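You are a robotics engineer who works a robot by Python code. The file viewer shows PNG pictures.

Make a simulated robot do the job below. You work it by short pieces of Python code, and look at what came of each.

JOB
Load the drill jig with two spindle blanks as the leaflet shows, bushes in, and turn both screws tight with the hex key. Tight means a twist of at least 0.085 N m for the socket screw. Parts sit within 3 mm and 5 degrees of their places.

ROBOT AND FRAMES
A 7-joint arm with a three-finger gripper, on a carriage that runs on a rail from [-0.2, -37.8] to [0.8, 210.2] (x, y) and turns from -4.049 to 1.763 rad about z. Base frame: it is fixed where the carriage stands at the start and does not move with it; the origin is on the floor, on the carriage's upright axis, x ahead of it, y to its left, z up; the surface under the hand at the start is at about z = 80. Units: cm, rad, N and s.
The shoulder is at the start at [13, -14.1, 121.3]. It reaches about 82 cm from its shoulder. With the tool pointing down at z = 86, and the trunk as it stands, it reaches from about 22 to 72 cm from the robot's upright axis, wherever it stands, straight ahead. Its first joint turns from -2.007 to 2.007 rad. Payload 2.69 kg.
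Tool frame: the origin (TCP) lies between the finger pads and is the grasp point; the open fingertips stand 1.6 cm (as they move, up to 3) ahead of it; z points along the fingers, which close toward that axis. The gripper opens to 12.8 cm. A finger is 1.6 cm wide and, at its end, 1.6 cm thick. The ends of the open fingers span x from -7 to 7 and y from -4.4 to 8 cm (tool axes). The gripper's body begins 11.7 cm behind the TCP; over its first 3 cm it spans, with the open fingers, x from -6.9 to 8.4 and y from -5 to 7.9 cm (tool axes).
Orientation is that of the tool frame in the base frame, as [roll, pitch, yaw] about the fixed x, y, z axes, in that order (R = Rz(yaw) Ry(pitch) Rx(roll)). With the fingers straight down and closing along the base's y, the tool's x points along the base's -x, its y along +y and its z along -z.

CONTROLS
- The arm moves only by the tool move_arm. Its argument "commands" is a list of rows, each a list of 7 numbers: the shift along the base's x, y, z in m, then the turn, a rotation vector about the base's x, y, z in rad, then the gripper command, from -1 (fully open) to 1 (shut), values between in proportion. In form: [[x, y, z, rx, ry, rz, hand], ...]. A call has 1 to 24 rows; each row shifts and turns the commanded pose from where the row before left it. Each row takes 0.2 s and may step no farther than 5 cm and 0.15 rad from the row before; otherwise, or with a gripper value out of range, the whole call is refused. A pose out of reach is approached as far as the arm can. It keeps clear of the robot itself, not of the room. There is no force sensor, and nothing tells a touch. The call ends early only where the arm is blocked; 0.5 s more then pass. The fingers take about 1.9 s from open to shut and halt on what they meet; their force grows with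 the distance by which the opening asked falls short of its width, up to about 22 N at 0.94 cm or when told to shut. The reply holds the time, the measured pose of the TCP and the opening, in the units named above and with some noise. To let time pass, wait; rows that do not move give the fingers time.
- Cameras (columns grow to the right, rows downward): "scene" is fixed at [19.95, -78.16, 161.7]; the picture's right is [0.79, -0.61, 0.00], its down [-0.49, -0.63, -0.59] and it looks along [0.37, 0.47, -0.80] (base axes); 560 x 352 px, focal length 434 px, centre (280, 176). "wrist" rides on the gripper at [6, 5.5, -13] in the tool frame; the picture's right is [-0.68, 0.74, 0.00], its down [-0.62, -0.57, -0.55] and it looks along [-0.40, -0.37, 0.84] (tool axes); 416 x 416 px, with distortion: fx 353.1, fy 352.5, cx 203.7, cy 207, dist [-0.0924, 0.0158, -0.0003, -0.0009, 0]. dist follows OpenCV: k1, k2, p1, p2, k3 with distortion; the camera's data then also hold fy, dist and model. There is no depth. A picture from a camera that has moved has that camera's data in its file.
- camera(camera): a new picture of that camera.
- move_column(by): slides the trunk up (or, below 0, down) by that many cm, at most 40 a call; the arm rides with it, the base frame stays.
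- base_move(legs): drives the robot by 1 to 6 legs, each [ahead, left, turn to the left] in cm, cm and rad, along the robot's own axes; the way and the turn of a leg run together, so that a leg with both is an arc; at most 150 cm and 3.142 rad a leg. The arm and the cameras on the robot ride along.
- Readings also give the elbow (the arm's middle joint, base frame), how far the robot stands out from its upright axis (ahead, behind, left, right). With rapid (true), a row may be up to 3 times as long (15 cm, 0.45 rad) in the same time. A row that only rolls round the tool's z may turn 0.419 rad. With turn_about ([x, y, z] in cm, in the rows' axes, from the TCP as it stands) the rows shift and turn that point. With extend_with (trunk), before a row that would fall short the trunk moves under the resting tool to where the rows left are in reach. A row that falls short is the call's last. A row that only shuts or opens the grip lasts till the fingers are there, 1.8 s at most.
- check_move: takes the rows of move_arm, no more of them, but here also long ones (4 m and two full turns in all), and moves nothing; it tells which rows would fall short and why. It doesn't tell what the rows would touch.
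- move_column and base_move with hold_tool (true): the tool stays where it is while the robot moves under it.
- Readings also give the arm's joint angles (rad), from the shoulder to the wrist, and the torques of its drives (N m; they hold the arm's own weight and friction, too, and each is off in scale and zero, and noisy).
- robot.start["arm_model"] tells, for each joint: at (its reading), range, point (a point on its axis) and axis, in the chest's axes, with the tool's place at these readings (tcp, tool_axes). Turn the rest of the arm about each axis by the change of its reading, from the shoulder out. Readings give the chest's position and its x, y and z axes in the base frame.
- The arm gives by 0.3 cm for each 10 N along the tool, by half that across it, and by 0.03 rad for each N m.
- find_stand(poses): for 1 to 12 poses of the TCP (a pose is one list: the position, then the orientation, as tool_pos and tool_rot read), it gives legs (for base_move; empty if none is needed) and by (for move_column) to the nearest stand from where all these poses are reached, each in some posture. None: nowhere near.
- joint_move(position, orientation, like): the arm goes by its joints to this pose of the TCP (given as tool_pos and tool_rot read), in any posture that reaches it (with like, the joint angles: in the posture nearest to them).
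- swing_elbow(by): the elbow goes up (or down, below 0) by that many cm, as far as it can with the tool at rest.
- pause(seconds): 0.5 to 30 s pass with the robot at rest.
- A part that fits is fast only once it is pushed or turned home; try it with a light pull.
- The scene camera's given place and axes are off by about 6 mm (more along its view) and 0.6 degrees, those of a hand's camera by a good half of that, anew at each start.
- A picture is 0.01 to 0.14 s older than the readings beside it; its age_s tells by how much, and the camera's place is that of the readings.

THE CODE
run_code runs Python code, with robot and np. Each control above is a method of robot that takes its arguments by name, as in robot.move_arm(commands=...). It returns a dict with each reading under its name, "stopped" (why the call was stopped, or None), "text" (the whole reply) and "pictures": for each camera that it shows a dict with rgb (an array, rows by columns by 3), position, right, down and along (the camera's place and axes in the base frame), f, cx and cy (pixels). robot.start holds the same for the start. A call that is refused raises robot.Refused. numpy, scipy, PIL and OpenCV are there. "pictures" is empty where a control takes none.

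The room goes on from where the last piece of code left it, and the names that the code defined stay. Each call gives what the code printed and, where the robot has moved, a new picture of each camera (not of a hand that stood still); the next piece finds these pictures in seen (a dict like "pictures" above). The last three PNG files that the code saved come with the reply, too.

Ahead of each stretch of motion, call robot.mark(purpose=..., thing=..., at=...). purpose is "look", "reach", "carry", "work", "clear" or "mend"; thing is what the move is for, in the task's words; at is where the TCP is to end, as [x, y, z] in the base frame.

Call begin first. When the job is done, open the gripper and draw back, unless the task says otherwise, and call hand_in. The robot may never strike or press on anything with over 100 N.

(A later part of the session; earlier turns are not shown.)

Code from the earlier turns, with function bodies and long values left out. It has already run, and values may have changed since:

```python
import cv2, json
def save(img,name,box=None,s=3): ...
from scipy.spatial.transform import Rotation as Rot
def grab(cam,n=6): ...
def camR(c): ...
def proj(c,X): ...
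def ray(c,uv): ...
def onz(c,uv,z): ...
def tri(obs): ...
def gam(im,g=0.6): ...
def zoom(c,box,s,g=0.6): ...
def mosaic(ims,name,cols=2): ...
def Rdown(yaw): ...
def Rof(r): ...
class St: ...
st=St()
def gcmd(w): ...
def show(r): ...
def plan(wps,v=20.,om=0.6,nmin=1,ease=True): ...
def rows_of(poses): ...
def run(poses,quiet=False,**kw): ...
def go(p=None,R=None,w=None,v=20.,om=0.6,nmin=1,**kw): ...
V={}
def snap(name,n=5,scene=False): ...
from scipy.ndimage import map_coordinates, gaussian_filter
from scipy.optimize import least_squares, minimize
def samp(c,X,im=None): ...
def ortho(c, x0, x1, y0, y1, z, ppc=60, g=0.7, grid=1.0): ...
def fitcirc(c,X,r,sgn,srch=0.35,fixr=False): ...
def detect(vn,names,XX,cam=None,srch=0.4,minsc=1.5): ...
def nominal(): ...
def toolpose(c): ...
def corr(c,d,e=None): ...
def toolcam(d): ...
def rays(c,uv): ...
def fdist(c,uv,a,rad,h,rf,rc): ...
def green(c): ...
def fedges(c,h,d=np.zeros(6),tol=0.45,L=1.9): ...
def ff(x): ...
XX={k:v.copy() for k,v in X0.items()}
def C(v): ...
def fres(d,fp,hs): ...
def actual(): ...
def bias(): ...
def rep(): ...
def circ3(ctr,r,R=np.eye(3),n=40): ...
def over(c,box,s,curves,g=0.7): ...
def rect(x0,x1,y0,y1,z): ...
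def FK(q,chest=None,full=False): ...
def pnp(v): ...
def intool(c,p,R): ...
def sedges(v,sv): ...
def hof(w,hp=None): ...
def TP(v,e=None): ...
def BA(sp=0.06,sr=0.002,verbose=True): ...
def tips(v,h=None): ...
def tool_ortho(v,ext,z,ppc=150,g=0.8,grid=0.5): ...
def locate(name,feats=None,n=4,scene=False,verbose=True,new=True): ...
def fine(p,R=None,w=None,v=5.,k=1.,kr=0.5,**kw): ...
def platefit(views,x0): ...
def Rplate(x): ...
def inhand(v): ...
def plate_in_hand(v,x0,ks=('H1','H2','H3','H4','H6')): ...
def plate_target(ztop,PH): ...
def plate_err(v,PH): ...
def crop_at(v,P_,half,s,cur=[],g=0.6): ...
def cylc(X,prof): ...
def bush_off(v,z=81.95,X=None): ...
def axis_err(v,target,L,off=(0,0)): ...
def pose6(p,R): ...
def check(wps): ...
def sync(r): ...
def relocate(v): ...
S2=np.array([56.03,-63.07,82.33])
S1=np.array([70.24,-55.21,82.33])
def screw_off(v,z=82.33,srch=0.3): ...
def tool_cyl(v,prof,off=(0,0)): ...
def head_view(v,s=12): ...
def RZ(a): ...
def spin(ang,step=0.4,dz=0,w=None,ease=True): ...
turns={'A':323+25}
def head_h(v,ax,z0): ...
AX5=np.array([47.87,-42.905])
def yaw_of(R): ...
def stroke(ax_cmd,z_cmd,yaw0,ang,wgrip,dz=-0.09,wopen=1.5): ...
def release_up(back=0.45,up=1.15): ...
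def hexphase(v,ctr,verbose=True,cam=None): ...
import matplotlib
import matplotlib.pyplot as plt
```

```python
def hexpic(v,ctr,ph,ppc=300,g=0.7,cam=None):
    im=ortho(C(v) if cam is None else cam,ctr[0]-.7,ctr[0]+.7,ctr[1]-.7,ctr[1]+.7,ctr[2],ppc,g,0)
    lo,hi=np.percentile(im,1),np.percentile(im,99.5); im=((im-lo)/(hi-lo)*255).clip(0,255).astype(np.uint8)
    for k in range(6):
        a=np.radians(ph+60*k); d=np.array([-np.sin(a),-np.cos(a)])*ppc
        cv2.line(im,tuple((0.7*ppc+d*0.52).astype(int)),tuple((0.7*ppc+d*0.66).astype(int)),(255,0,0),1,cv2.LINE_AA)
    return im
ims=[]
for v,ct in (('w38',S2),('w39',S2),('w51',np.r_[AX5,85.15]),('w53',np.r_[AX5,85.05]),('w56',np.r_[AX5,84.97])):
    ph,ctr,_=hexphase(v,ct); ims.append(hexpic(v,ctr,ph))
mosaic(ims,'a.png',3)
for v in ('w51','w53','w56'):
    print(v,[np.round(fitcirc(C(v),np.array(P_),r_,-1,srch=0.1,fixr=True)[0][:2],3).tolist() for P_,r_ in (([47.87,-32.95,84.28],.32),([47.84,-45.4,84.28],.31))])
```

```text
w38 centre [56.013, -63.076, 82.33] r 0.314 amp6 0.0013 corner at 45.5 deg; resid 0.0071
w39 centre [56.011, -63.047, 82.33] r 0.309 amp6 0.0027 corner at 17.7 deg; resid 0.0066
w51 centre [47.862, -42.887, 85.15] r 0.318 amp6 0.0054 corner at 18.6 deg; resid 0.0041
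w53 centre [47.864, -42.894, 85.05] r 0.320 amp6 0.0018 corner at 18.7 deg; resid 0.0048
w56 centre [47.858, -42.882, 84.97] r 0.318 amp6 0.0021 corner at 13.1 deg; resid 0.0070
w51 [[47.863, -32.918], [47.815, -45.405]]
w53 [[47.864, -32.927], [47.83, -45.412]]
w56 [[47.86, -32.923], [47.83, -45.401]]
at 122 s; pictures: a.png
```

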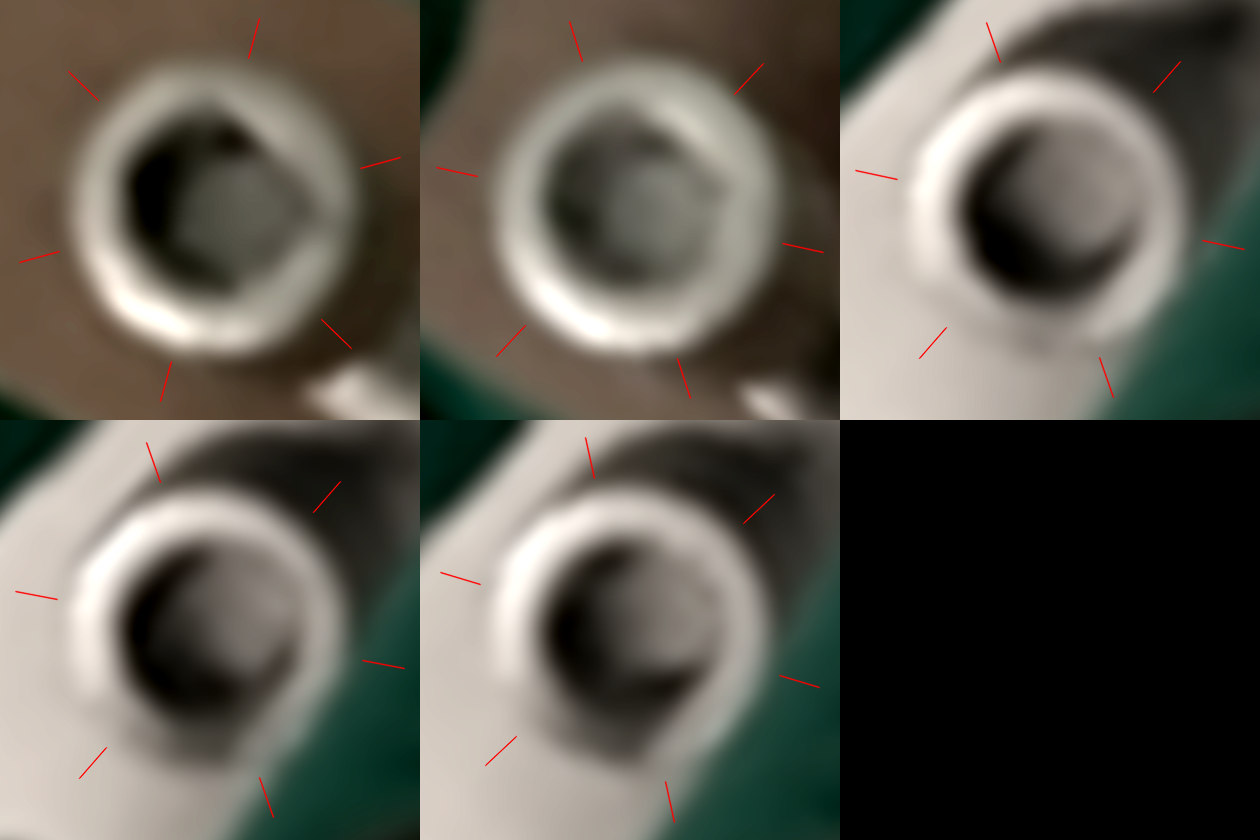

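```python
stroke([47.85,-43.07],87.68,30,180,0.82,dz=-0.04); turns['A']+=180
p,R=locate('w57',n=6)
release_up(0.0)
p,R=locate('w58',n=12,scene=True)
ph,ctr,_=hexphase('w58',np.r_[AX5,84.92]); head_h('w58',AX5,84.92)
print([np.round(fitcirc(C('w58'),np.array(P_),r_,-1,srch=0.1,fixr=True)[0][:2],3).tolist() for P_,r_ in (([47.87,-32.95,84.28],.32),([47.84,-45.4,84.28],.31))])
mosaic([head_view('w57',10),hexpic('w58',ctr,ph,400)],'a.png')
```

```text
t 125.2 pos [47.71, -42.87, 87.5] cmd [ 47.85 -43.07  87.68] rot err [0.0, 0.004, 0.001] w 0.82 stop None
  q [0.061, 0.119, 0.48, 2.347, -0.08, 0.372, -0.817] tq [1.0, 0.13, -9.44, -1.89, 0.01, 0.08, -0.02]
t 127.4 pos [47.69, -42.85, 87.45] cmd [ 47.85 -43.07  87.64] rot err [0.004, -0.003, 0.003] w 0.82 stop None
  q [-0.41, 0.817, 0.536, 2.21, -0.117, 0.454, 2.093] tq [0.32, 0.42, -10.61, -2.5, -0.18, 0.02, 0.01]
  w57 at [ 47.82 -42.88  87.45] bias [-0.03  0.19 -0.19] rot [0.0056, -0.0023, 0.004] {'J3': 0.0}
t 128.6 pos [47.93, -42.91, 88.59] cmd [ 47.85 -43.07  88.79] rot err [0.002, -0.004, 0.003] w 1.52 stop None
  q [-0.405, 0.808, 0.499, 2.206, -0.129, 0.497, 2.084] tq [0.63, -0.14, -10.09, -2.55, -0.02, 0.07, -0.03]
  w58 at [ 47.82 -42.92  88.57] bias [-0.03  0.15 -0.22] rot [0.0042, -0.0032, 0.0058] {'J3': 0.3, 'J4': 0.2}
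w58 centre [47.874, -42.876, 84.92] r 0.302 amp6 0.0029 corner at 43.8 deg; resid 0.0064
w58 head top (z, side) by socket/rim [(np.float64(84.969), -0.042), (np.float64(85.109), 0.002)] 2.8 1.1
[[47.842, -33.007], [47.833, -45.433]]
at 129 s; pictures: scene, wrist, a.png
```

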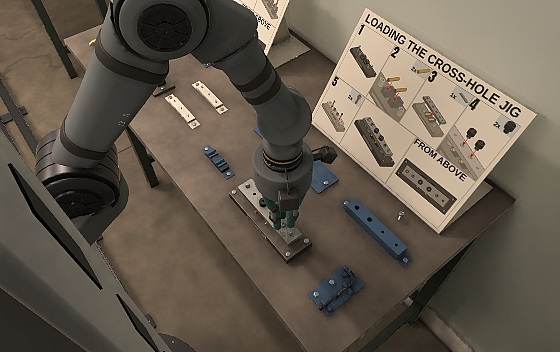

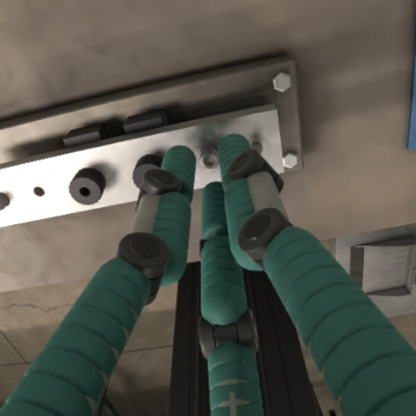

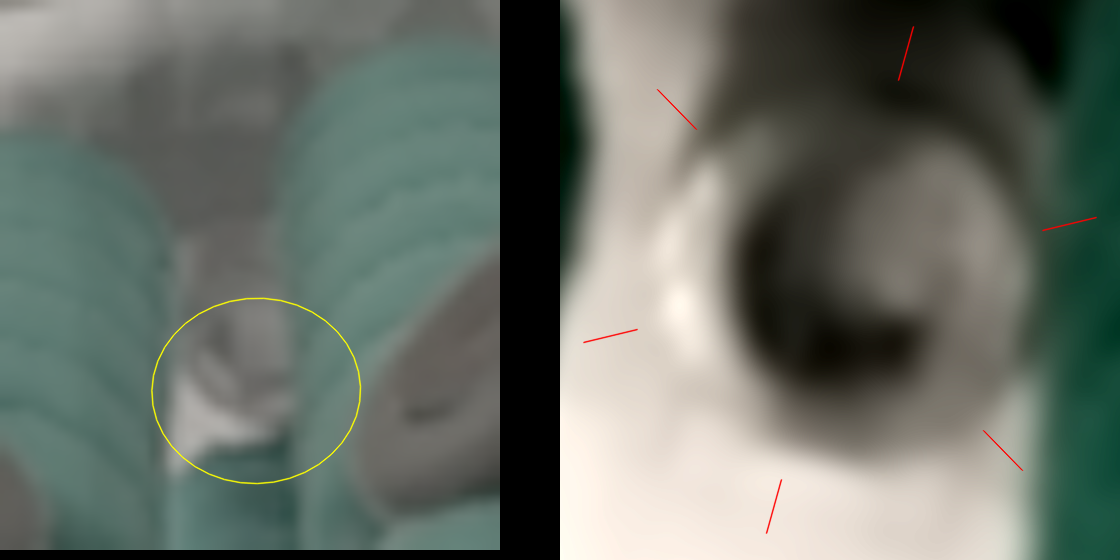

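```python
def enh(im):
    lo,hi=np.percentile(im,1),np.percentile(im,99.5); return ((im-lo)/(hi-lo)*255).clip(0,255).astype(np.uint8)
ims=[]
for v,z in (('w55',84.97),('w57',84.97),('w58',84.97)):
    c=C(v); ims.append(enh(over(c,(190,143,230,188),11,[],0.6)))
for v,z in (('w55',84.97),('w57',84.97),('w58',84.97)):
    c=C(v); ims.append(over(c,(190,143,230,188),11,cylc(np.r_[47.86,-42.89,z],[(0,.5),(0,.32),(z-84.28,.5)])+[(t,(0,255,0)) for t in tips(v)],0.6))
mosaic(ims,'a.png',3)
ims=[]
for v in ('w38','w46','w54','w36'):
    ims.append(crop_at(v,S1-[0,0,1.0],18,14,[],0.7))
    ims.append(crop_at(v,S1-[0,0,1.0],18,14,cylc(S1,[(0,.5),(.6,.5),(2.35,.3)]),0.7))
mosaic([ims[0],ims[1],ims[6],ims[7]],'b.png',2)
```

```text
at 129 s; pictures: a.png, b.png
```

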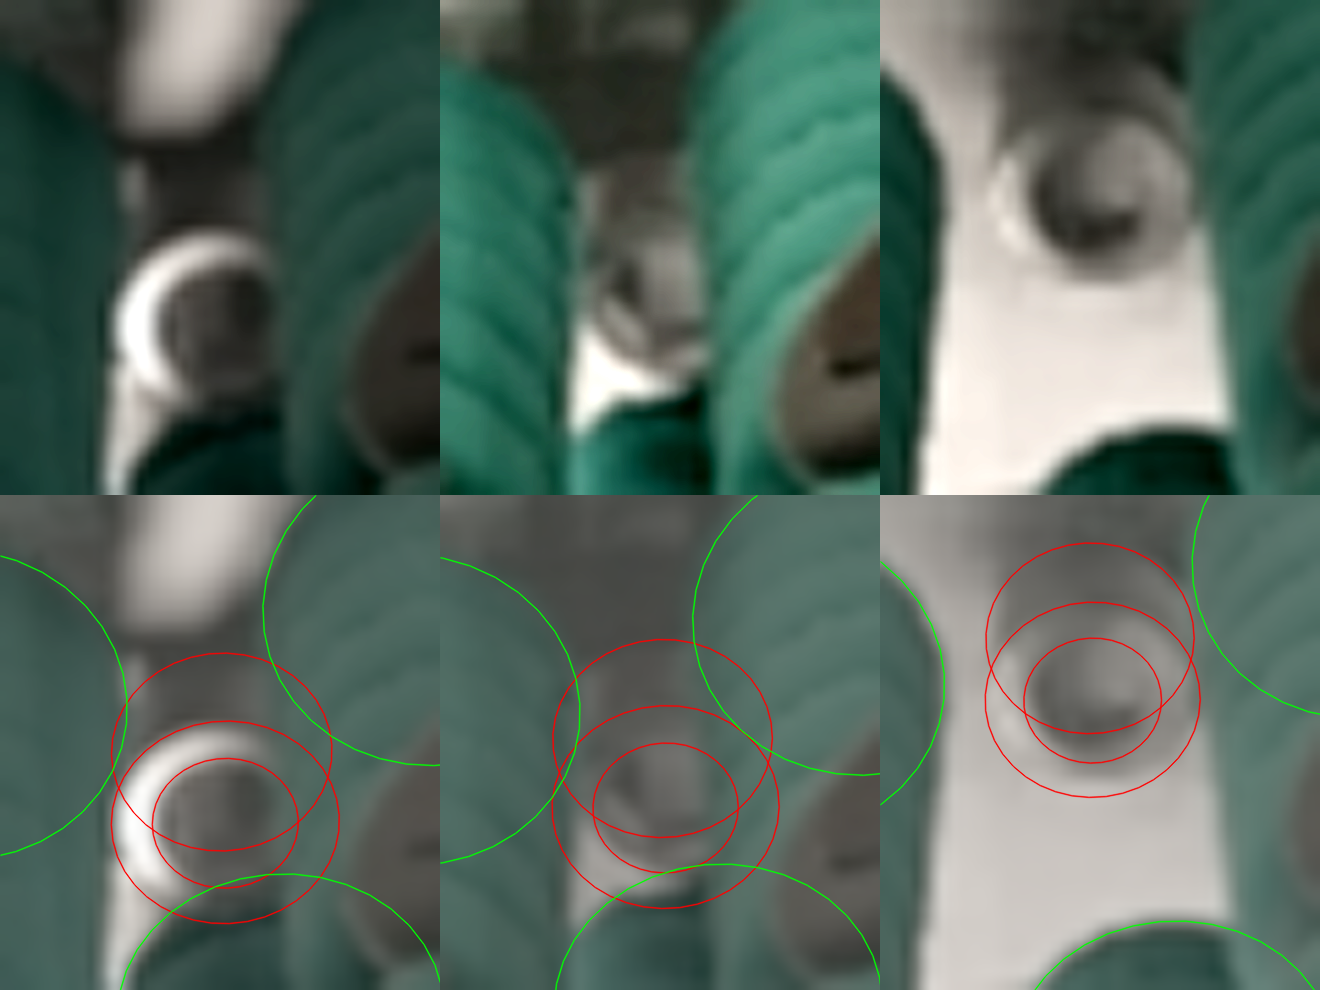

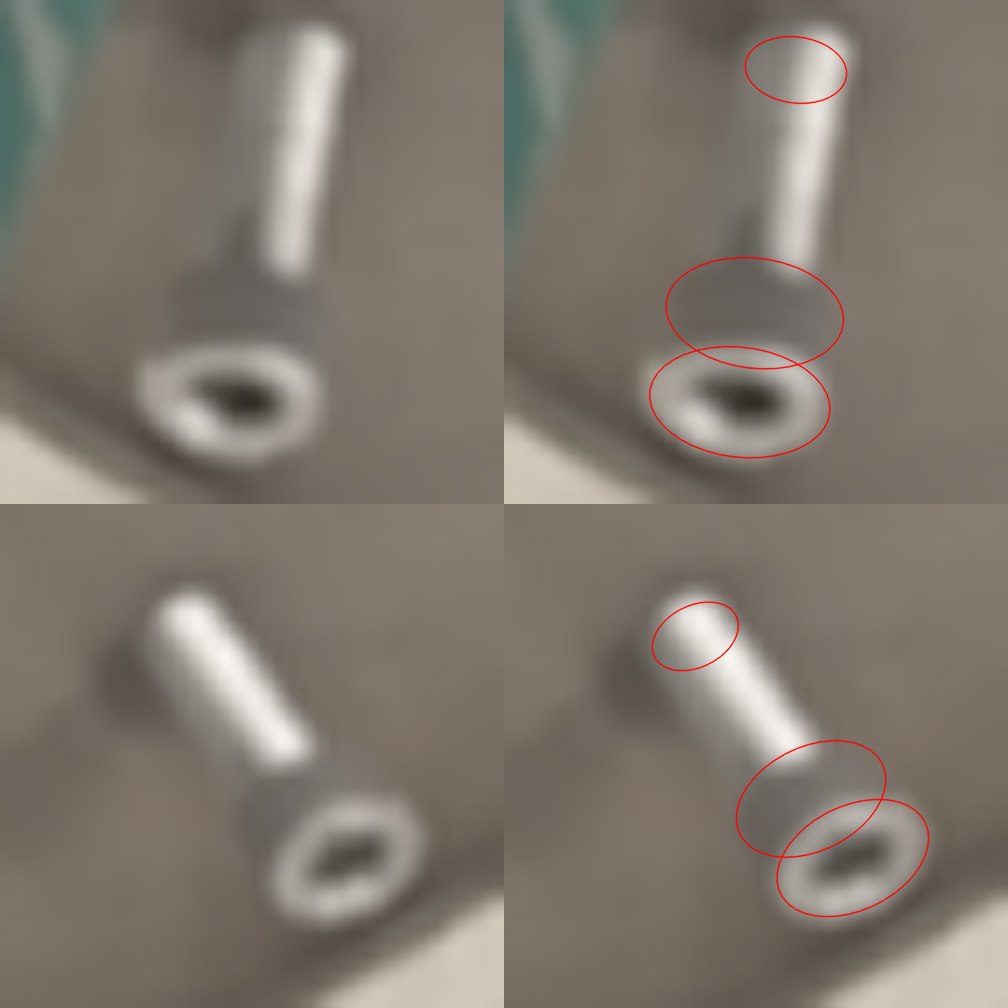

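```python
cs=C('s0'); BL=onz(cs,(308.6,120.6),80.1); BR=onz(cs,(439.4,233.6),80.1); print(BL,BR)
ex=(BR-BL)/np.linalg.norm(BR-BL); nh=np.cross([0,0,1],ex)
def fl(x): 
    up=np.array([0,0,1.])*np.cos(x[0])+nh*np.sin(x[0])
    return np.r_[proj(cs,BL+x[1]*up)[0]-(366,7.6),proj(cs,BR+x[1]*up)[0]-(537.4,114.4)]
o=least_squares(fl,[0.3,25]); print('lean',np.degrees(o.x[0]),'height',o.x[1],nh,o.fun)
print(check([([49,-44,91.5],st.R),([60,-49,91],Rdown(-0.8)),([69.5,-55,89],Rdown(np.radians(60))),([70.24,-55.2,84.6],Rdown(np.radians(60)))]))
```

```text
[ 73.72 -20.74  80.1 ] [ 74.12 -62.94  80.1 ]
lean 30.2458651258876 height 30.042624169443812 [ 1.    0.01 -0.  ] [-0.14  0.15  0.16 -0.07]
every row is in reach
at 129 s; pictures: scene, wrist
```

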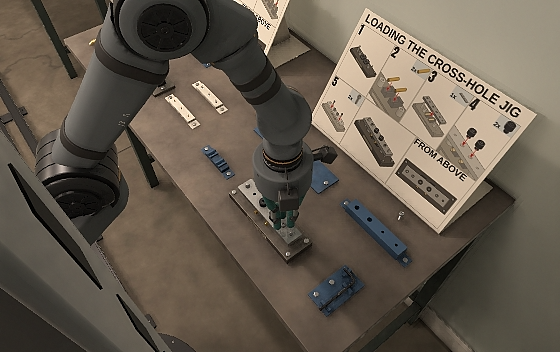

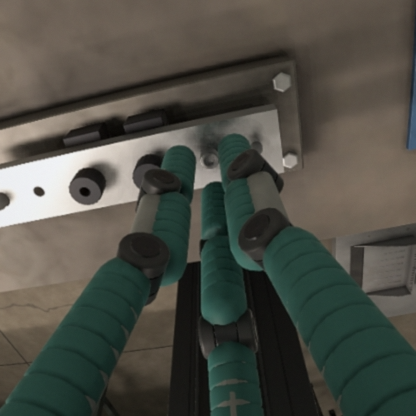

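```python
robot.mark(purpose='reach',thing='second socket screw',at=[70.24,-55.2,84.6])
b=np.array([0.02,0.15,-0.22]); R60=Rdown(np.radians(-60))
run(plan([(st.p+[0.3,-0.1,1.5],None,1.6),(np.array([68.8,-54.5,89.3])-b,R60,2.2),(np.array([70.24,-55.21,86.6])-b,R60,2.2)],v=12,om=0.65))
p,R=locate('w59',n=8,scene=True); Cc,d=screw_off('w59')
save(gam(V['w59']['rgb'],0.8),'a.png',None,2)
mosaic([crop_at('w59s',np.r_[AX5,84.6],15,20,[],0.8),crop_at('w59s',np.r_[AX5,84.6],15,20,cylc(np.r_[47.86,-42.89,84.88],[(0,.5),(.6,.5)]),0.8)],'b.png')
```

```text
t 132.6 pos [70.35, -55.3, 86.64] cmd [ 70.22 -55.36  86.82] rot err [0.002, -0.001, 0.002] w 2.19 stop None
  q [0.216, 0.07, 1.222, 0.695, -0.419, 1.452, 0.339] tq [-0.01, 0.38, -17.75, -4.51, 0.16, -0.09, 0.07]
  w59 at [ 70.38 -55.13  86.69] bias [ 0.16  0.23 -0.13] rot [0.001, 0.0017, 0.0026] {'BH1': 0.0, 'BH2': 0.0, 'BH3': 0.0}
  screw socket [ 70.22 -55.21  82.33] s 3.5 rim [ 70.22 -55.24  82.33] s 2.5 minus axis [-0.16 -0.09] [-0.15 -0.12]
at 133 s; pictures: scene, wrist, a.png, b.png
```

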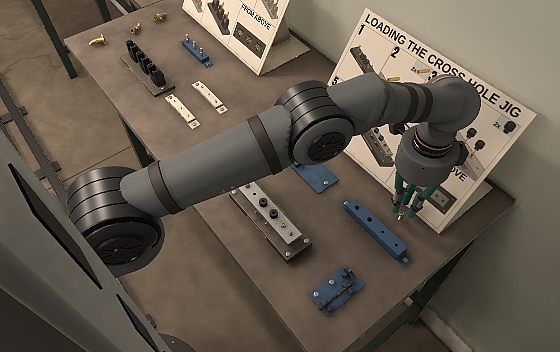

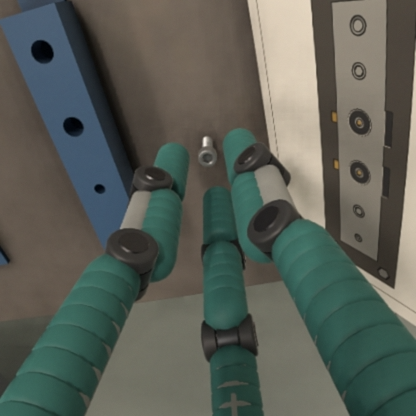

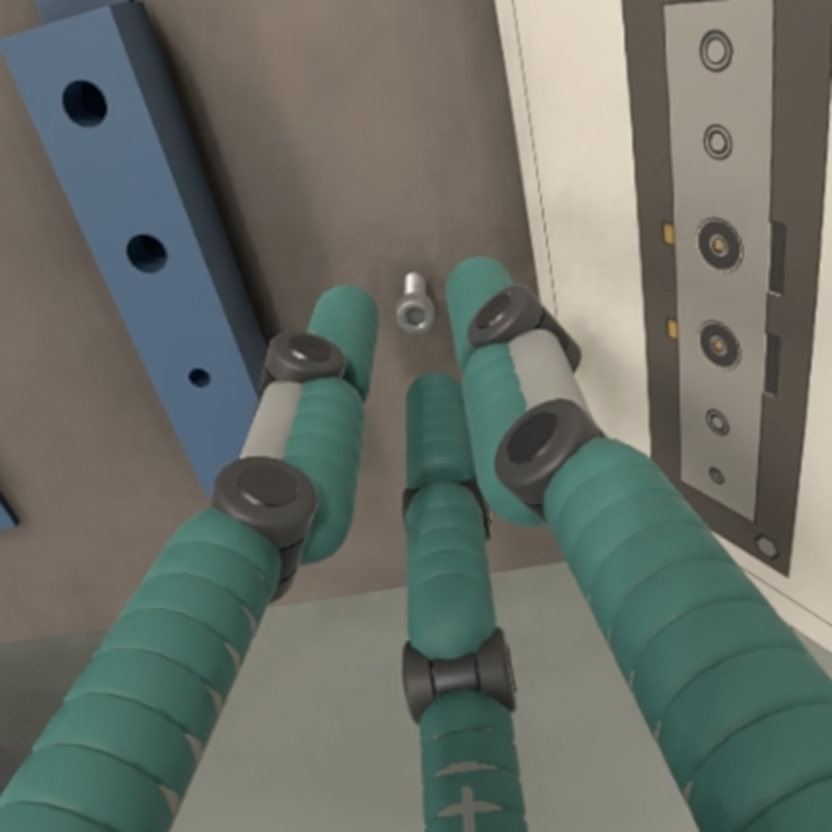

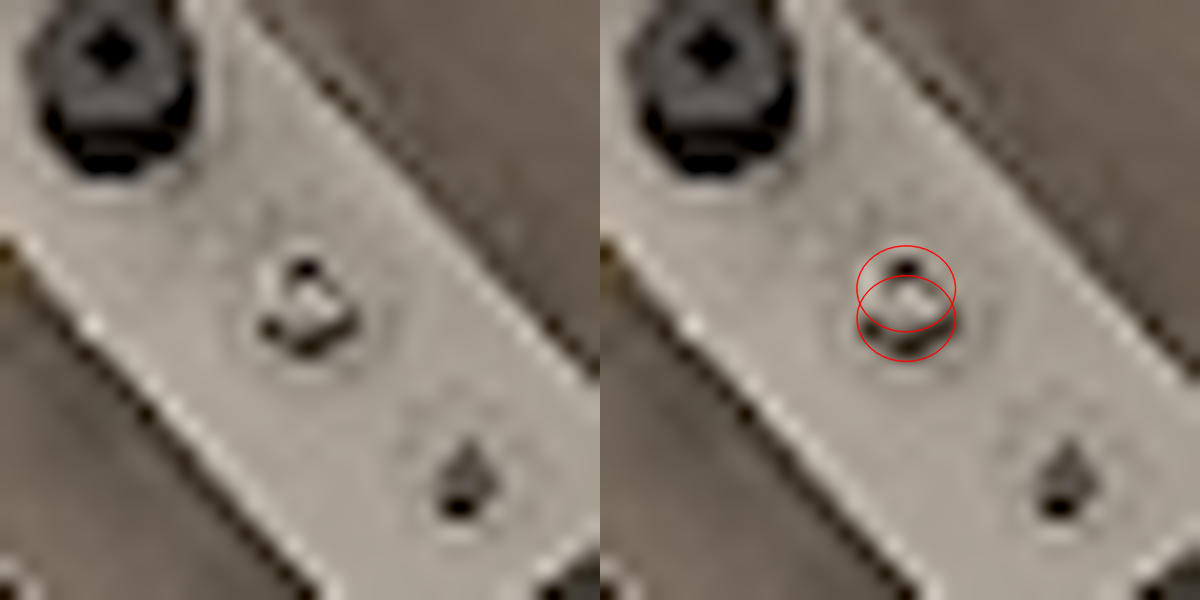

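```python
go(st.p+[-0.13,-0.09,84.58-86.69-0.03],v=4)
p,R=locate('w60'); Cc,d=screw_off('w60')
```

```text
t 133.6 pos [70.01, -55.39, 84.51] cmd [ 70.09 -55.45  84.68] rot err [0.002, -0.001, 0.002] w 2.19 stop None
  q [0.211, 0.082, 1.25, 0.726, -0.391, 1.379, 0.358] tq [0.23, 0.15, -17.87, -4.6, 0.14, -0.07, 0.02]
  w60 at [ 70.15 -55.37  84.56] bias [ 0.06  0.08 -0.12] rot [0.0001, 0.0006, 0.0027] {'BH1': 0.1, 'BH2': 0.1, 'BH3': 0.0}
  screw socket [ 70.2  -55.2   82.33] s 3.1 rim [ 70.22 -55.25  82.33] s 3.0 minus axis [0.06 0.17] [0.07 0.12]
at 134 s; pictures: scene, wrist
```

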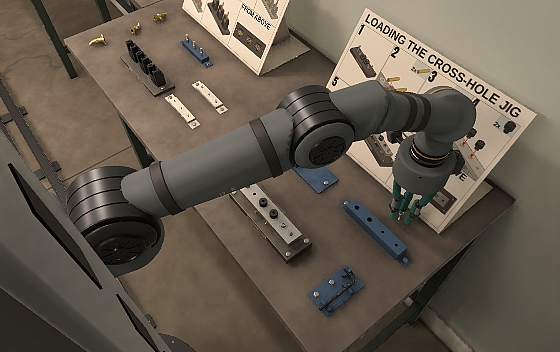

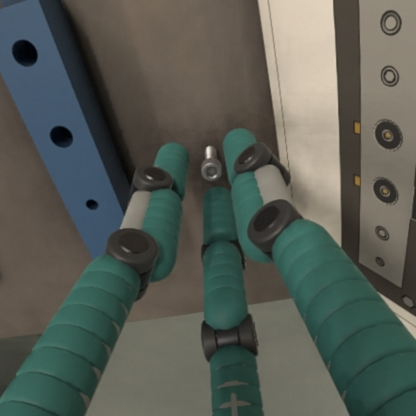

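```python
q=st.p+[0.03,0.075,0]
r=run([(q,st.R,1.7),(q,st.R,1.6)])
p,R=locate('w61'); Cc,d=screw_off('w61')
```

```text
t 135.0 pos [70.13, -55.21, 84.52] cmd [ 70.12 -55.38  84.68] rot err [0.002, -0.001, 0.002] w 1.61 stop None
  q [0.208, 0.084, 1.246, 0.737, -0.387, 1.37, 0.363] tq [0.53, -0.21, -17.54, -4.9, 0.04, 0.01, 0.0]
  w61 at [ 70.15 -55.21  84.5 ] bias [ 0.03  0.17 -0.18] rot [0.001, 0.0018, 0.0029] {'BH1': 0.1, 'BH2': 0.1, 'BH3': 0.0}
  screw socket [ 70.22 -55.17  82.33] s 2.5 rim [ 70.22 -55.23  82.33] s 1.4 minus axis [0.07 0.03] [ 0.07 -0.03]
at 135 s; pictures: scene, wrist
```

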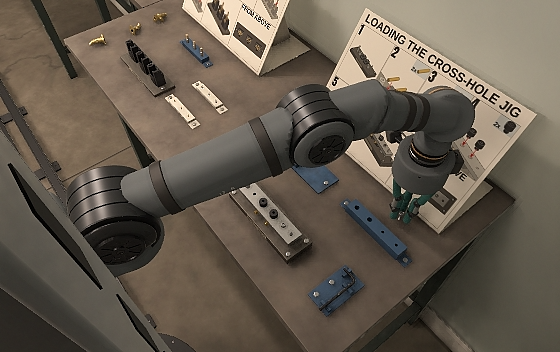

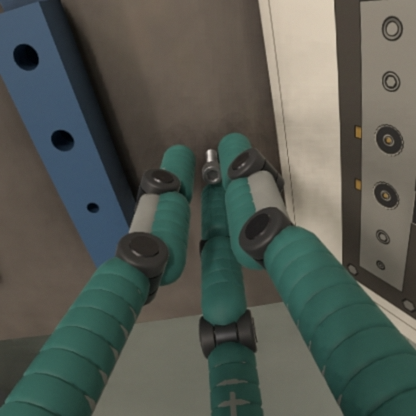

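```python
q=st.p+[0.03,0,0]
r=run([(q,st.R,1.2),(q,st.R,0.3),(q,st.R,0.3)])
assert 0.85<r['grip_width']<1.15
robot.mark(purpose='carry',thing='second socket screw',at=[47.87,-32.93,87.5])
b=np.array([0.02,0.16,-0.22]); T2=np.array([47.87,-32.93,0]); tilt=Rot.from_rotvec([-0.001,0.001,0]).as_matrix()
run(plan([(q+[-0.1,0,2.5],None,None),(np.array([67,-52,90.5])-b,None,None),(T2+[1.5,-0.8,90.6]-b,tilt@R60,None),(T2+[0,0,90]-b,None,None),(T2+[0,0,89.25]-b,None,None)],v=14))
p,R=locate('w62',n=8,scene=True); e=axis_err('w62',XX['P2'],4.57)
save(gam(V['w62']['rgb'],0.8),'a.png',None,2)
hp_=[(2.17,0.5),(2.77,0.5),(4.57,0.3)]
def tip_view(v,P_):
    c=C(v); return [enh(over(c,(185,135,235,190),12,[],0.5)),over(c,(185,135,235,190),12,tool_cyl(v,hp_)+[circ3(P_,0.32)],0.5)]
mosaic(tip_view('w62',XX['P2']),'b.png')
```

```text
t 136.3 pos [70.16, -55.33, 84.51] cmd [ 70.15 -55.38  84.68] rot err [0.002, -0.001, 0.002] w 0.96 stop None
  q [0.209, 0.08, 1.253, 0.719, -0.391, 1.382, 0.358] tq [0.48, -0.17, -17.58, -4.63, 0.03, 0.02, 0.03]
t 139.6 pos [47.55, -33.06, 89.25] cmd [ 47.85 -33.09  89.47] rot err [0.003, -0.002, 0.002] w 0.96 stop None
  q [-0.29, 0.297, 0.415, 2.346, -0.112, 0.44, 0.923] tq [0.77, -0.54, -9.24, -2.43, 0.1, 0.05, -0.02]
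  w62 at [ 47.69 -33.03  89.3 ] bias [-0.16  0.06 -0.17] rot [0.0021, 0.0006, 0.0032] {'J1': 0.2, 'J2': 0.1, 'K1': 0.0, 'pin1': 0.4}
  tip [ 47.68 -33.03  84.73] minus target [-0.199, -0.08]
at 140 s; pictures: scene, wrist, a.png, b.png
```

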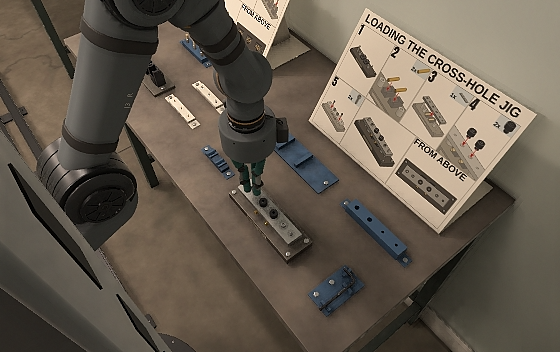

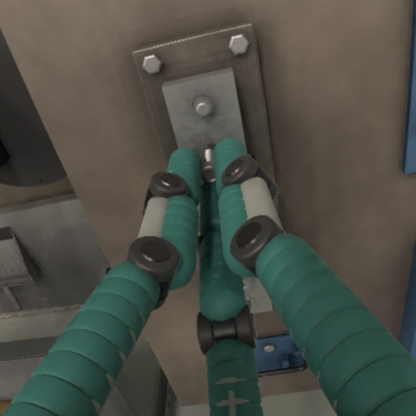

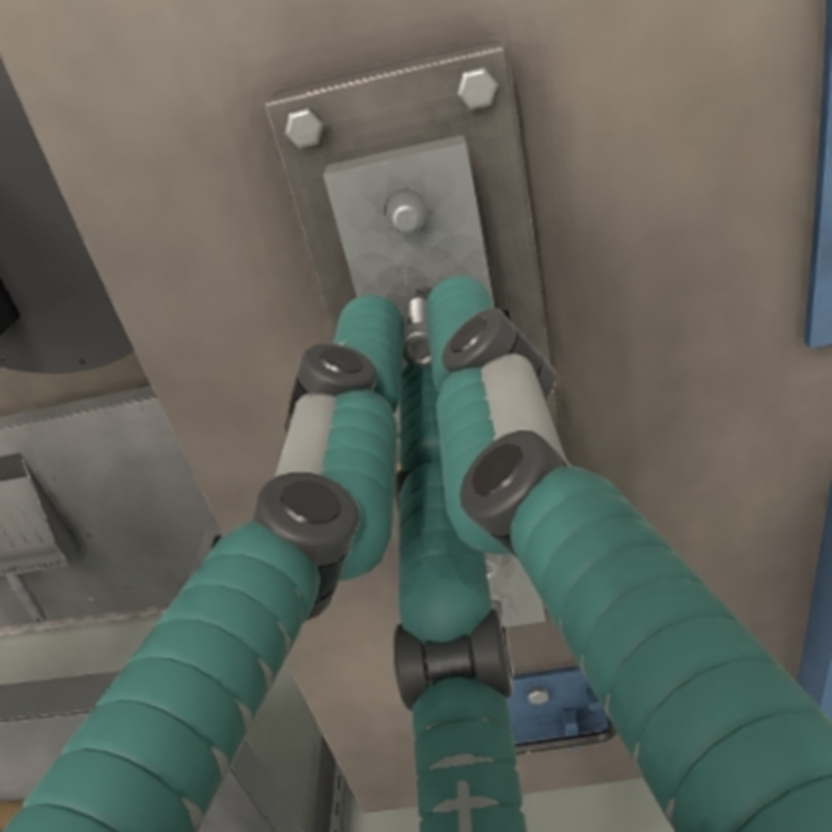

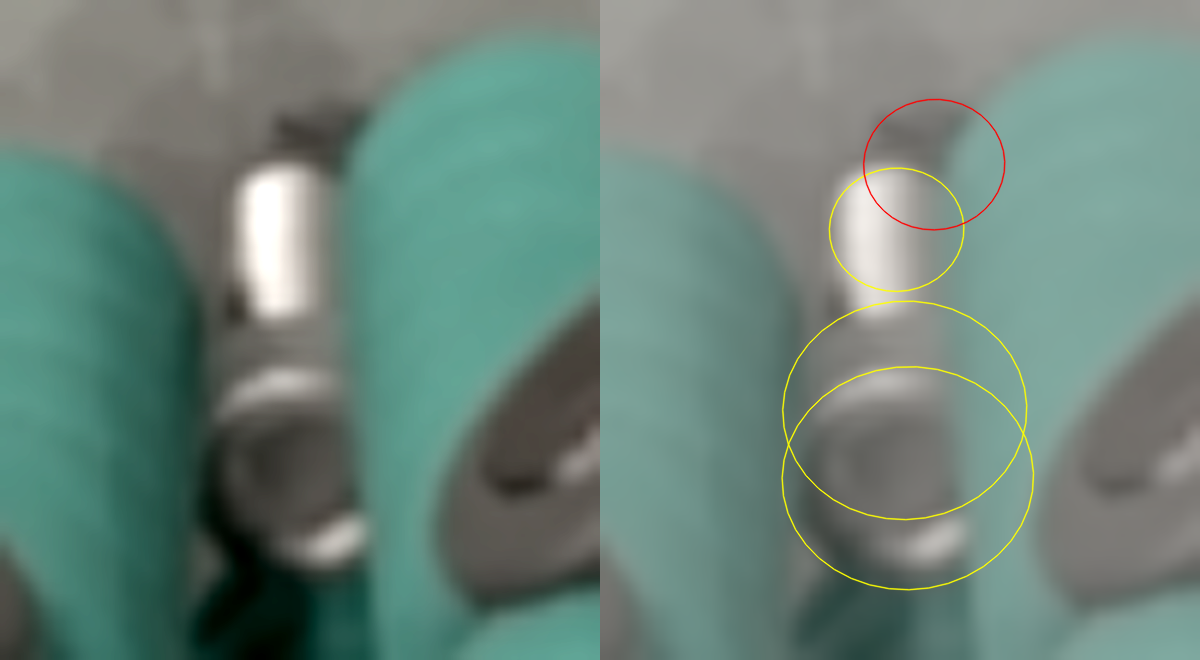

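```python
XX['P2']=np.array([47.87,-32.935,84.28])
go(st.p+[0.08,0.04,-0.25],v=2,nmin=2)
p,R=locate('w63',n=8); e=axis_err('w63',XX['P2'],4.57)
mosaic(tip_view('w63',XX['P2']),'b.png')
```

```text
t 140.4 pos [47.87, -32.98, 89.07] cmd [ 47.93 -33.05  89.22] rot err [0.003, -0.002, 0.002] w 0.96 stop None
  q [-0.29, 0.295, 0.428, 2.335, -0.11, 0.438, 0.925] tq [0.72, -0.24, -9.16, -2.46, 0.01, 0.06, -0.04]
  w63 at [ 47.9  -32.99  89.1 ] bias [-0.03  0.06 -0.12] rot [0.0018, 0.0009, 0.0033] {'J1': 0.0, 'J2': 0.3, 'K1': 0.1, 'pin1': 0.4}
  tip [ 47.89 -32.98  84.53] minus target [0.021, -0.047]
at 140 s; pictures: scene, wrist, b.png
```

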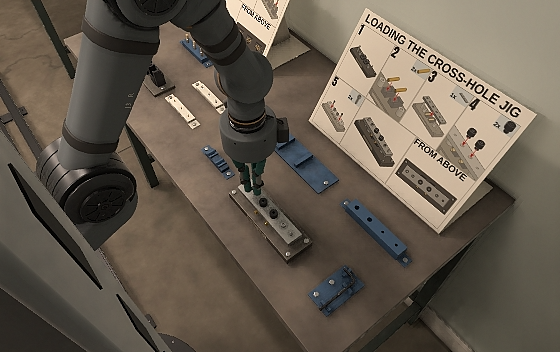

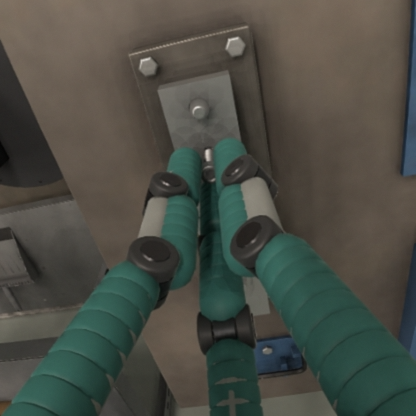

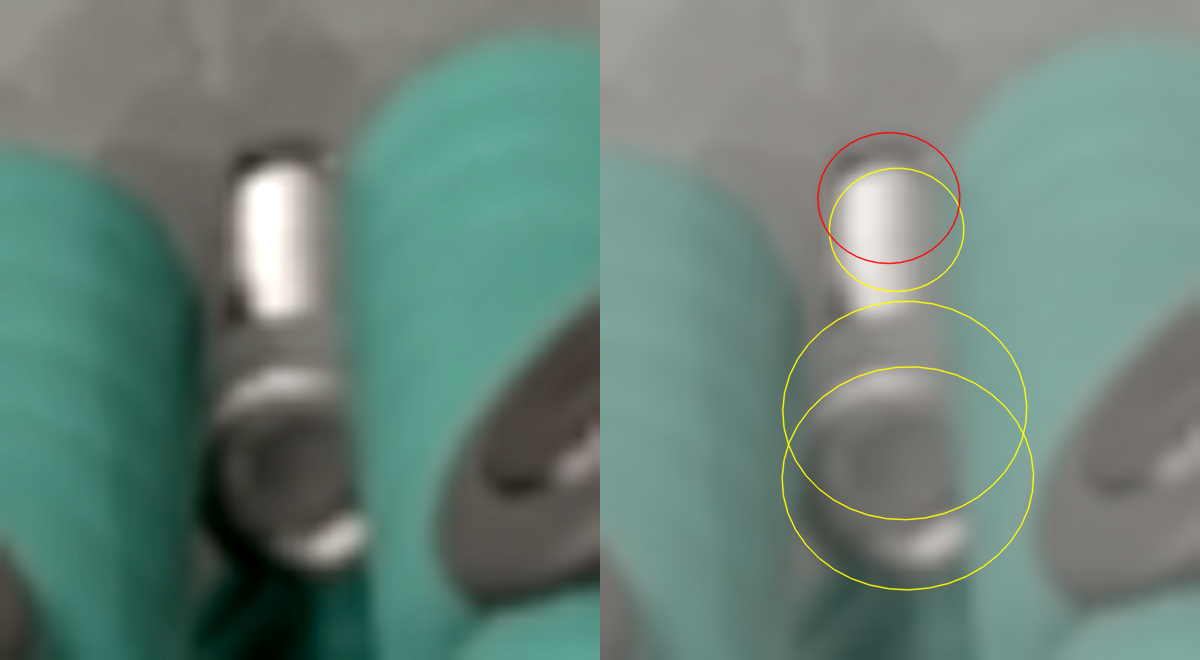

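```python
go(st.p+[-0.01,0.01,-0.65],v=1.0)
p,R=locate('w64',n=6); e=axis_err('w64',XX['P2'],4.57)
```

```text
t 141.8 pos [48.01, -33.04, 88.47] cmd [ 47.92 -33.04  88.57] rot err [0.002, -0.001, 0.004] w 0.96 stop None
  q [-0.291, 0.297, 0.45, 2.335, -0.103, 0.412, 0.93] tq [0.03, 0.21, -9.37, -1.69, 0.01, -0.15, 0.06]
  w64 at [ 48.02 -32.94  88.51] bias [ 0.1   0.1  -0.06] rot [0.0028, 0.002, 0.0039] {'J1': 0.3, 'J2': 0.2, 'K1': 0.0, 'pin1': 0.4}
  tip [ 48.01 -32.94  83.94] minus target [0.139, -0.0]
at 142 s; pictures: scene, wrist
```

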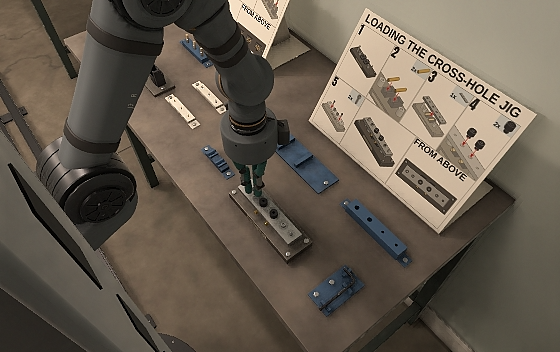

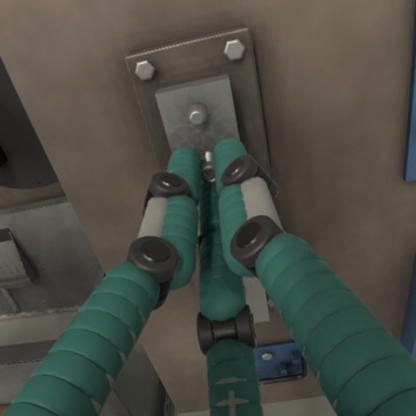

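```python
mosaic(tip_view('w63',XX['P2'])[:1]+tip_view('w64',XX['P2'])+[ortho(C('w64'),45.8,50.2,-33.6,-28.6,84.28,125,0.7,0.5)],'b.png')
```

```text
at 142 s; pictures: b.png
```

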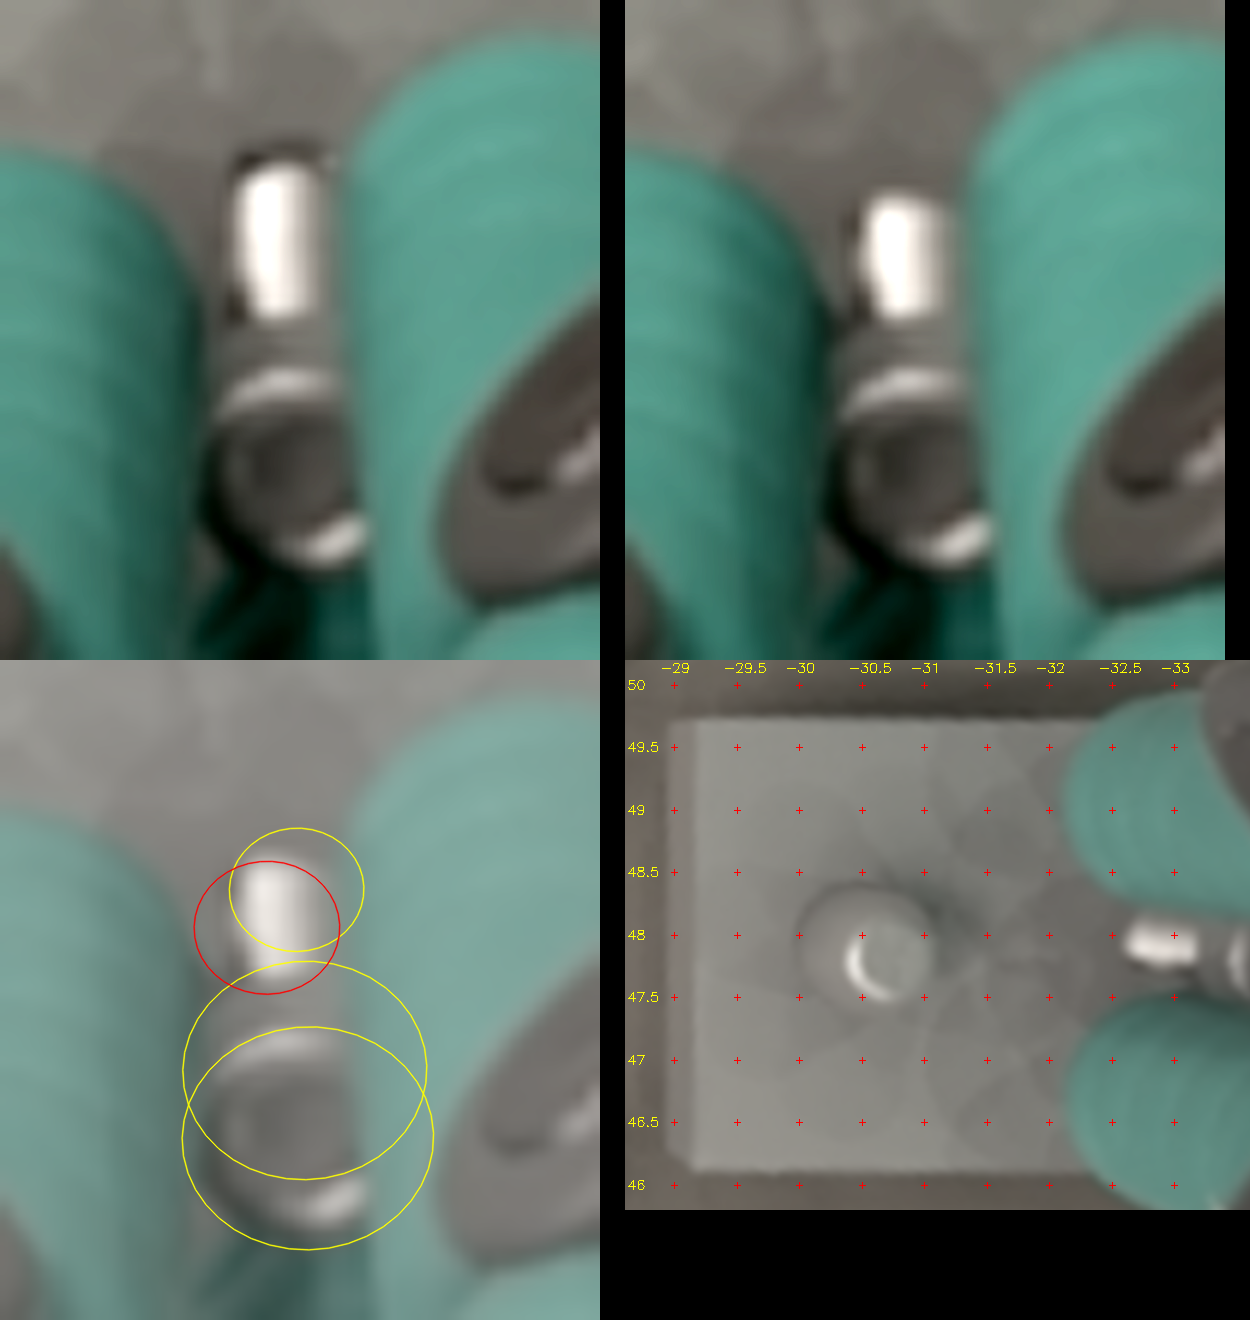

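```python
run(plan([(st.p+[-0.07,-0.02,-0.3],None,None),(np.array([47.85,-33.06,87.45]),None,None)],v=1.3))
p,R=locate('w65',n=6); e=axis_err('w65',XX['P2'],4.57)
mosaic(tip_view('w65',XX['P2']),'b.png')
```

```text
t 143.3 pos [47.86, -32.98, 87.51] cmd [ 47.85 -33.06  87.45] rot err [0.001, -0.0, 0.002] w 0.96 stop None
  q [-0.293, 0.302, 0.485, 2.342, -0.086, 0.363, 0.935] tq [1.58, 0.22, -9.38, -1.98, -0.14, -0.23, 0.04]
  w65 at [ 47.92 -32.96  87.5 ] bias [0.07 0.1  0.05] rot [0.0038, 0.0023, 0.0036] {'J1': 0.0, 'J2': 0.4, 'K1': 0.0, 'pin1': 0.3}
  tip [ 47.91 -32.95  82.93] minus target [0.036, -0.012]
at 143 s; pictures: scene, wrist, b.png
```

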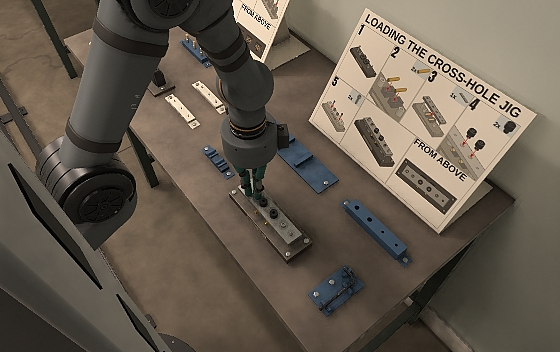

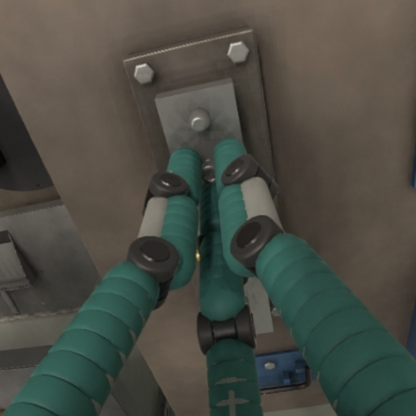

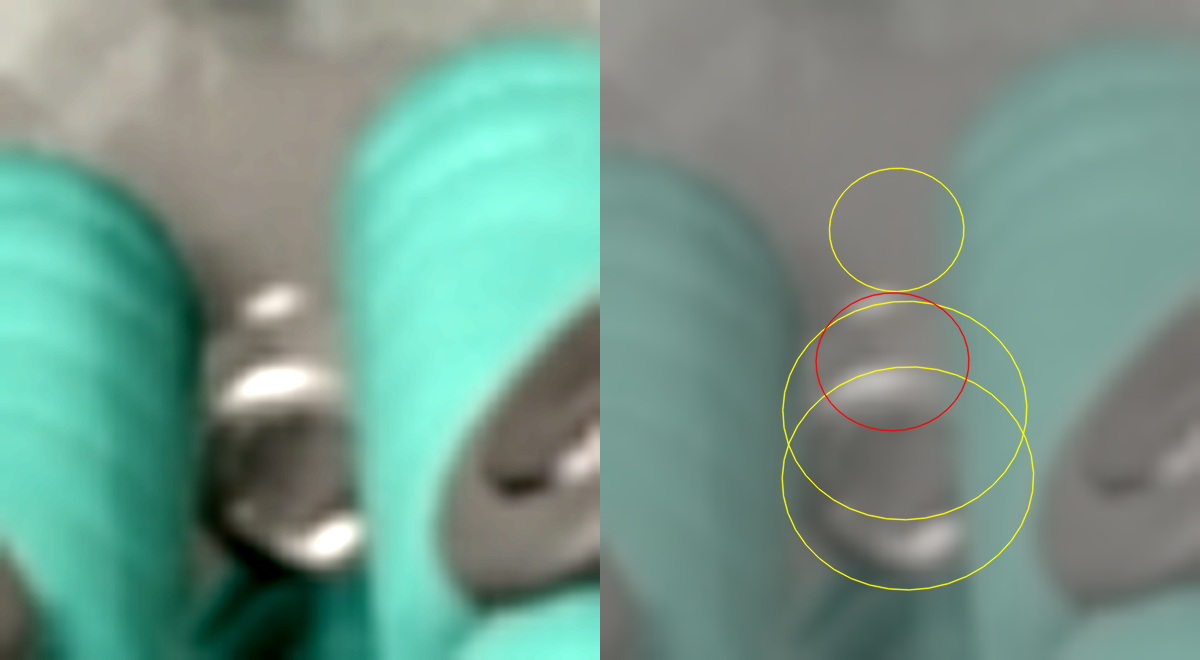

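```python
robot.mark(purpose='work',thing='second socket screw',at=[47.88,-32.94,87.35])
RB=lambda deg: tilt@Rdown(np.radians(deg))
base_R=st.R.copy()           # yaw -60
def RY(deg): return RZ(np.radians(deg+60))@base_R
axc=np.array([47.83,-33.05])
def cycle(zc,wg,press=0.0,wo=1.27):
    P=lambda z:np.r_[axc,z]
    ps=[(st.p.copy(),RY(-96),wo)]
    ps+=[(P(zc),RY(a),wo) for a in (-72.1,-48.2,-24.3,-24.3)]
    ps+=[(P(zc),RY(-24.3),wg)]
    ps+=[(P(zc-(0.02+press)*k),RY(a),wg) for k,a in ((.5,-48.2),(1,-72.1),(1,-96),(1,-96))]
    return ps
run([(np.r_[axc,87.43],RY(-78),0.3),(np.r_[axc,87.42],RY(-96),0.3),(np.r_[axc,87.42],RY(-96),0.3)],quiet=True)
turns['B']=36; H=85.32
for i in range(2):
    r=run(cycle(H+2.22+0.13,0.6,press=0.12)); turns['B']+=72; H-=0.02
p,R=locate('w66',n=6)
mosaic([enh(head_view('w65')),enh(head_view('w66'))],'a.png')
```

```text
Traceback (most recent call last):
  File "code92", line 17, in <module>
    r=run(cycle(H+2.22+0.13,0.6,press=0.12)); turns['B']+=72; H-=0.02
  File "code6", line 35, in run
    ch=poses[i:i+24]; r=robot.move_arm(commands=rows_of(ch),**kw)
                        ~~~~~~~~~~~~~~^^^^^^^^^^^^^^^^^^^^^^^^^^^
Refused: row 2 steps farther than a row can; nothing moved
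at 144 s; pictures: scene, wrist
```

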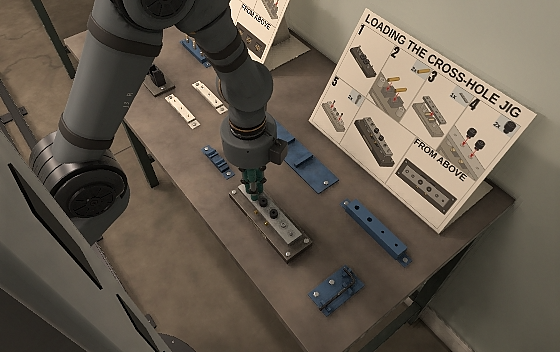

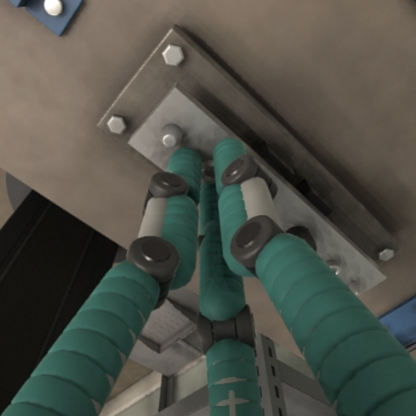

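```python
def cycle(zc,wg,press=0.0,wo=1.27):
    P=lambda z:np.r_[axc,z]
    ps=[(P(zc),RY(-96),wo)]
    if abs(st.p[2]-zc)>0.06: ps=[(P(st.p[2]+0.12),RY(-96),st.w)]*(st.p[2]<zc-0.15)+ps
    ps+=[(P(zc),RY(a),wo) for a in (-72.2,-48.4,-24.6,-24.6)]
    ps+=[(P(zc),RY(-24.6),wg)]
    if press: ps+=[(P(zc-press),RY(-24.6),wg)]
    ps+=[(P(zc-press-0.02*k),RY(a),wg) for k,a in ((.33,-48.4),(.67,-72.2),(1,-96),(1,-96))]
    return ps
for i in range(2):
    r=run(cycle(H+2.22+0.10,0.6,press=0.12)); turns['B']+=71.4; H-=0.02
p,R=locate('w66',n=6)
mosaic([enh(head_view('w65')),enh(head_view('w66'))],'a.png')
```

```text
Traceback (most recent call last):
  File "code93", line 12, in <module>
    r=run(cycle(H+2.22+0.10,0.6,press=0.12)); turns['B']+=71.4; H-=0.02
          ~~~~~^^^^^^^^^^^^^^^^^^^^^^^^^^^^
  File "code93", line 5, in cycle
    if abs(st.p[2]-zc)>0.06: ps=[(P(st.p[2]+0.12),RY(-96),st.w)]*(st.p[2]<zc-0.15)+ps
                                ~~~~~~~~~~~~~~~~~~~~~~~~~~~~~~~~^^~~~~~~~~~~~~~~~~
TypeError: can't multiply sequence by non-int of type 'numpy.bool'
at 144 s; pictures: none, as the robot has not moved
```

```python
def cycle(zc,wg,press=0.0,wo=1.27):
    P=lambda z:np.r_[axc,z]
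    ps=[(P(st.p[2]),RY(-96),wo)]
    if abs(st.p[2]-zc)>0.03: ps+=[(P(zc),RY(-96),wo)]
    else: zc=st.p[2]
    ps+=[(P(zc),RY(a),wo) for a in (-72.2,-48.4,-24.6,-24.6)]
    ps+=[(P(zc),RY(-24.6),wg)]
    if press: ps+=[(P(zc-press),RY(-24.6),wg)]
    ps+=[(P(zc-press-0.02*k),RY(a),wg) for k,a in ((.33,-48.4),(.67,-72.2),(1,-96),(1,-96))]
    return ps
for i in range(2):
    r=run(cycle(H+2.22+0.08,0.6,press=0.12)); turns['B']+=71.4; H-=0.02
p,R=locate('w66',n=6)
mosaic([enh(head_view('w65')),enh(head_view('w66'))],'a.png')
```

```text
t 147.5 pos [47.79, -33.04, 87.31] cmd [ 47.83 -33.05  87.48] rot err [0.005, 0.004, 0.004] w 0.96 stop None
  q [-0.393, 0.454, 0.501, 2.311, -0.087, 0.387, 1.501] tq [0.22, 0.56, -9.55, -1.77, -0.16, 0.02, 0.04]
t 150.7 pos [47.88, -32.94, 87.19] cmd [ 47.83 -33.05  87.46] rot err [0.003, 0.002, 0.002] w 0.96 stop None
  q [-0.398, 0.463, 0.504, 2.311, -0.089, 0.382, 1.504] tq [0.36, 0.93, -9.12, -1.17, -0.14, 0.07, 0.06]
  w66 at [ 47.88 -32.94  87.23] bias [ 0.05  0.11 -0.23] rot [0.0023, 0.005, 0.0024] {'J1': 0.2, 'J2': 0.2, 'J3': 0.0}
at 151 s; pictures: scene, wrist, a.png
```

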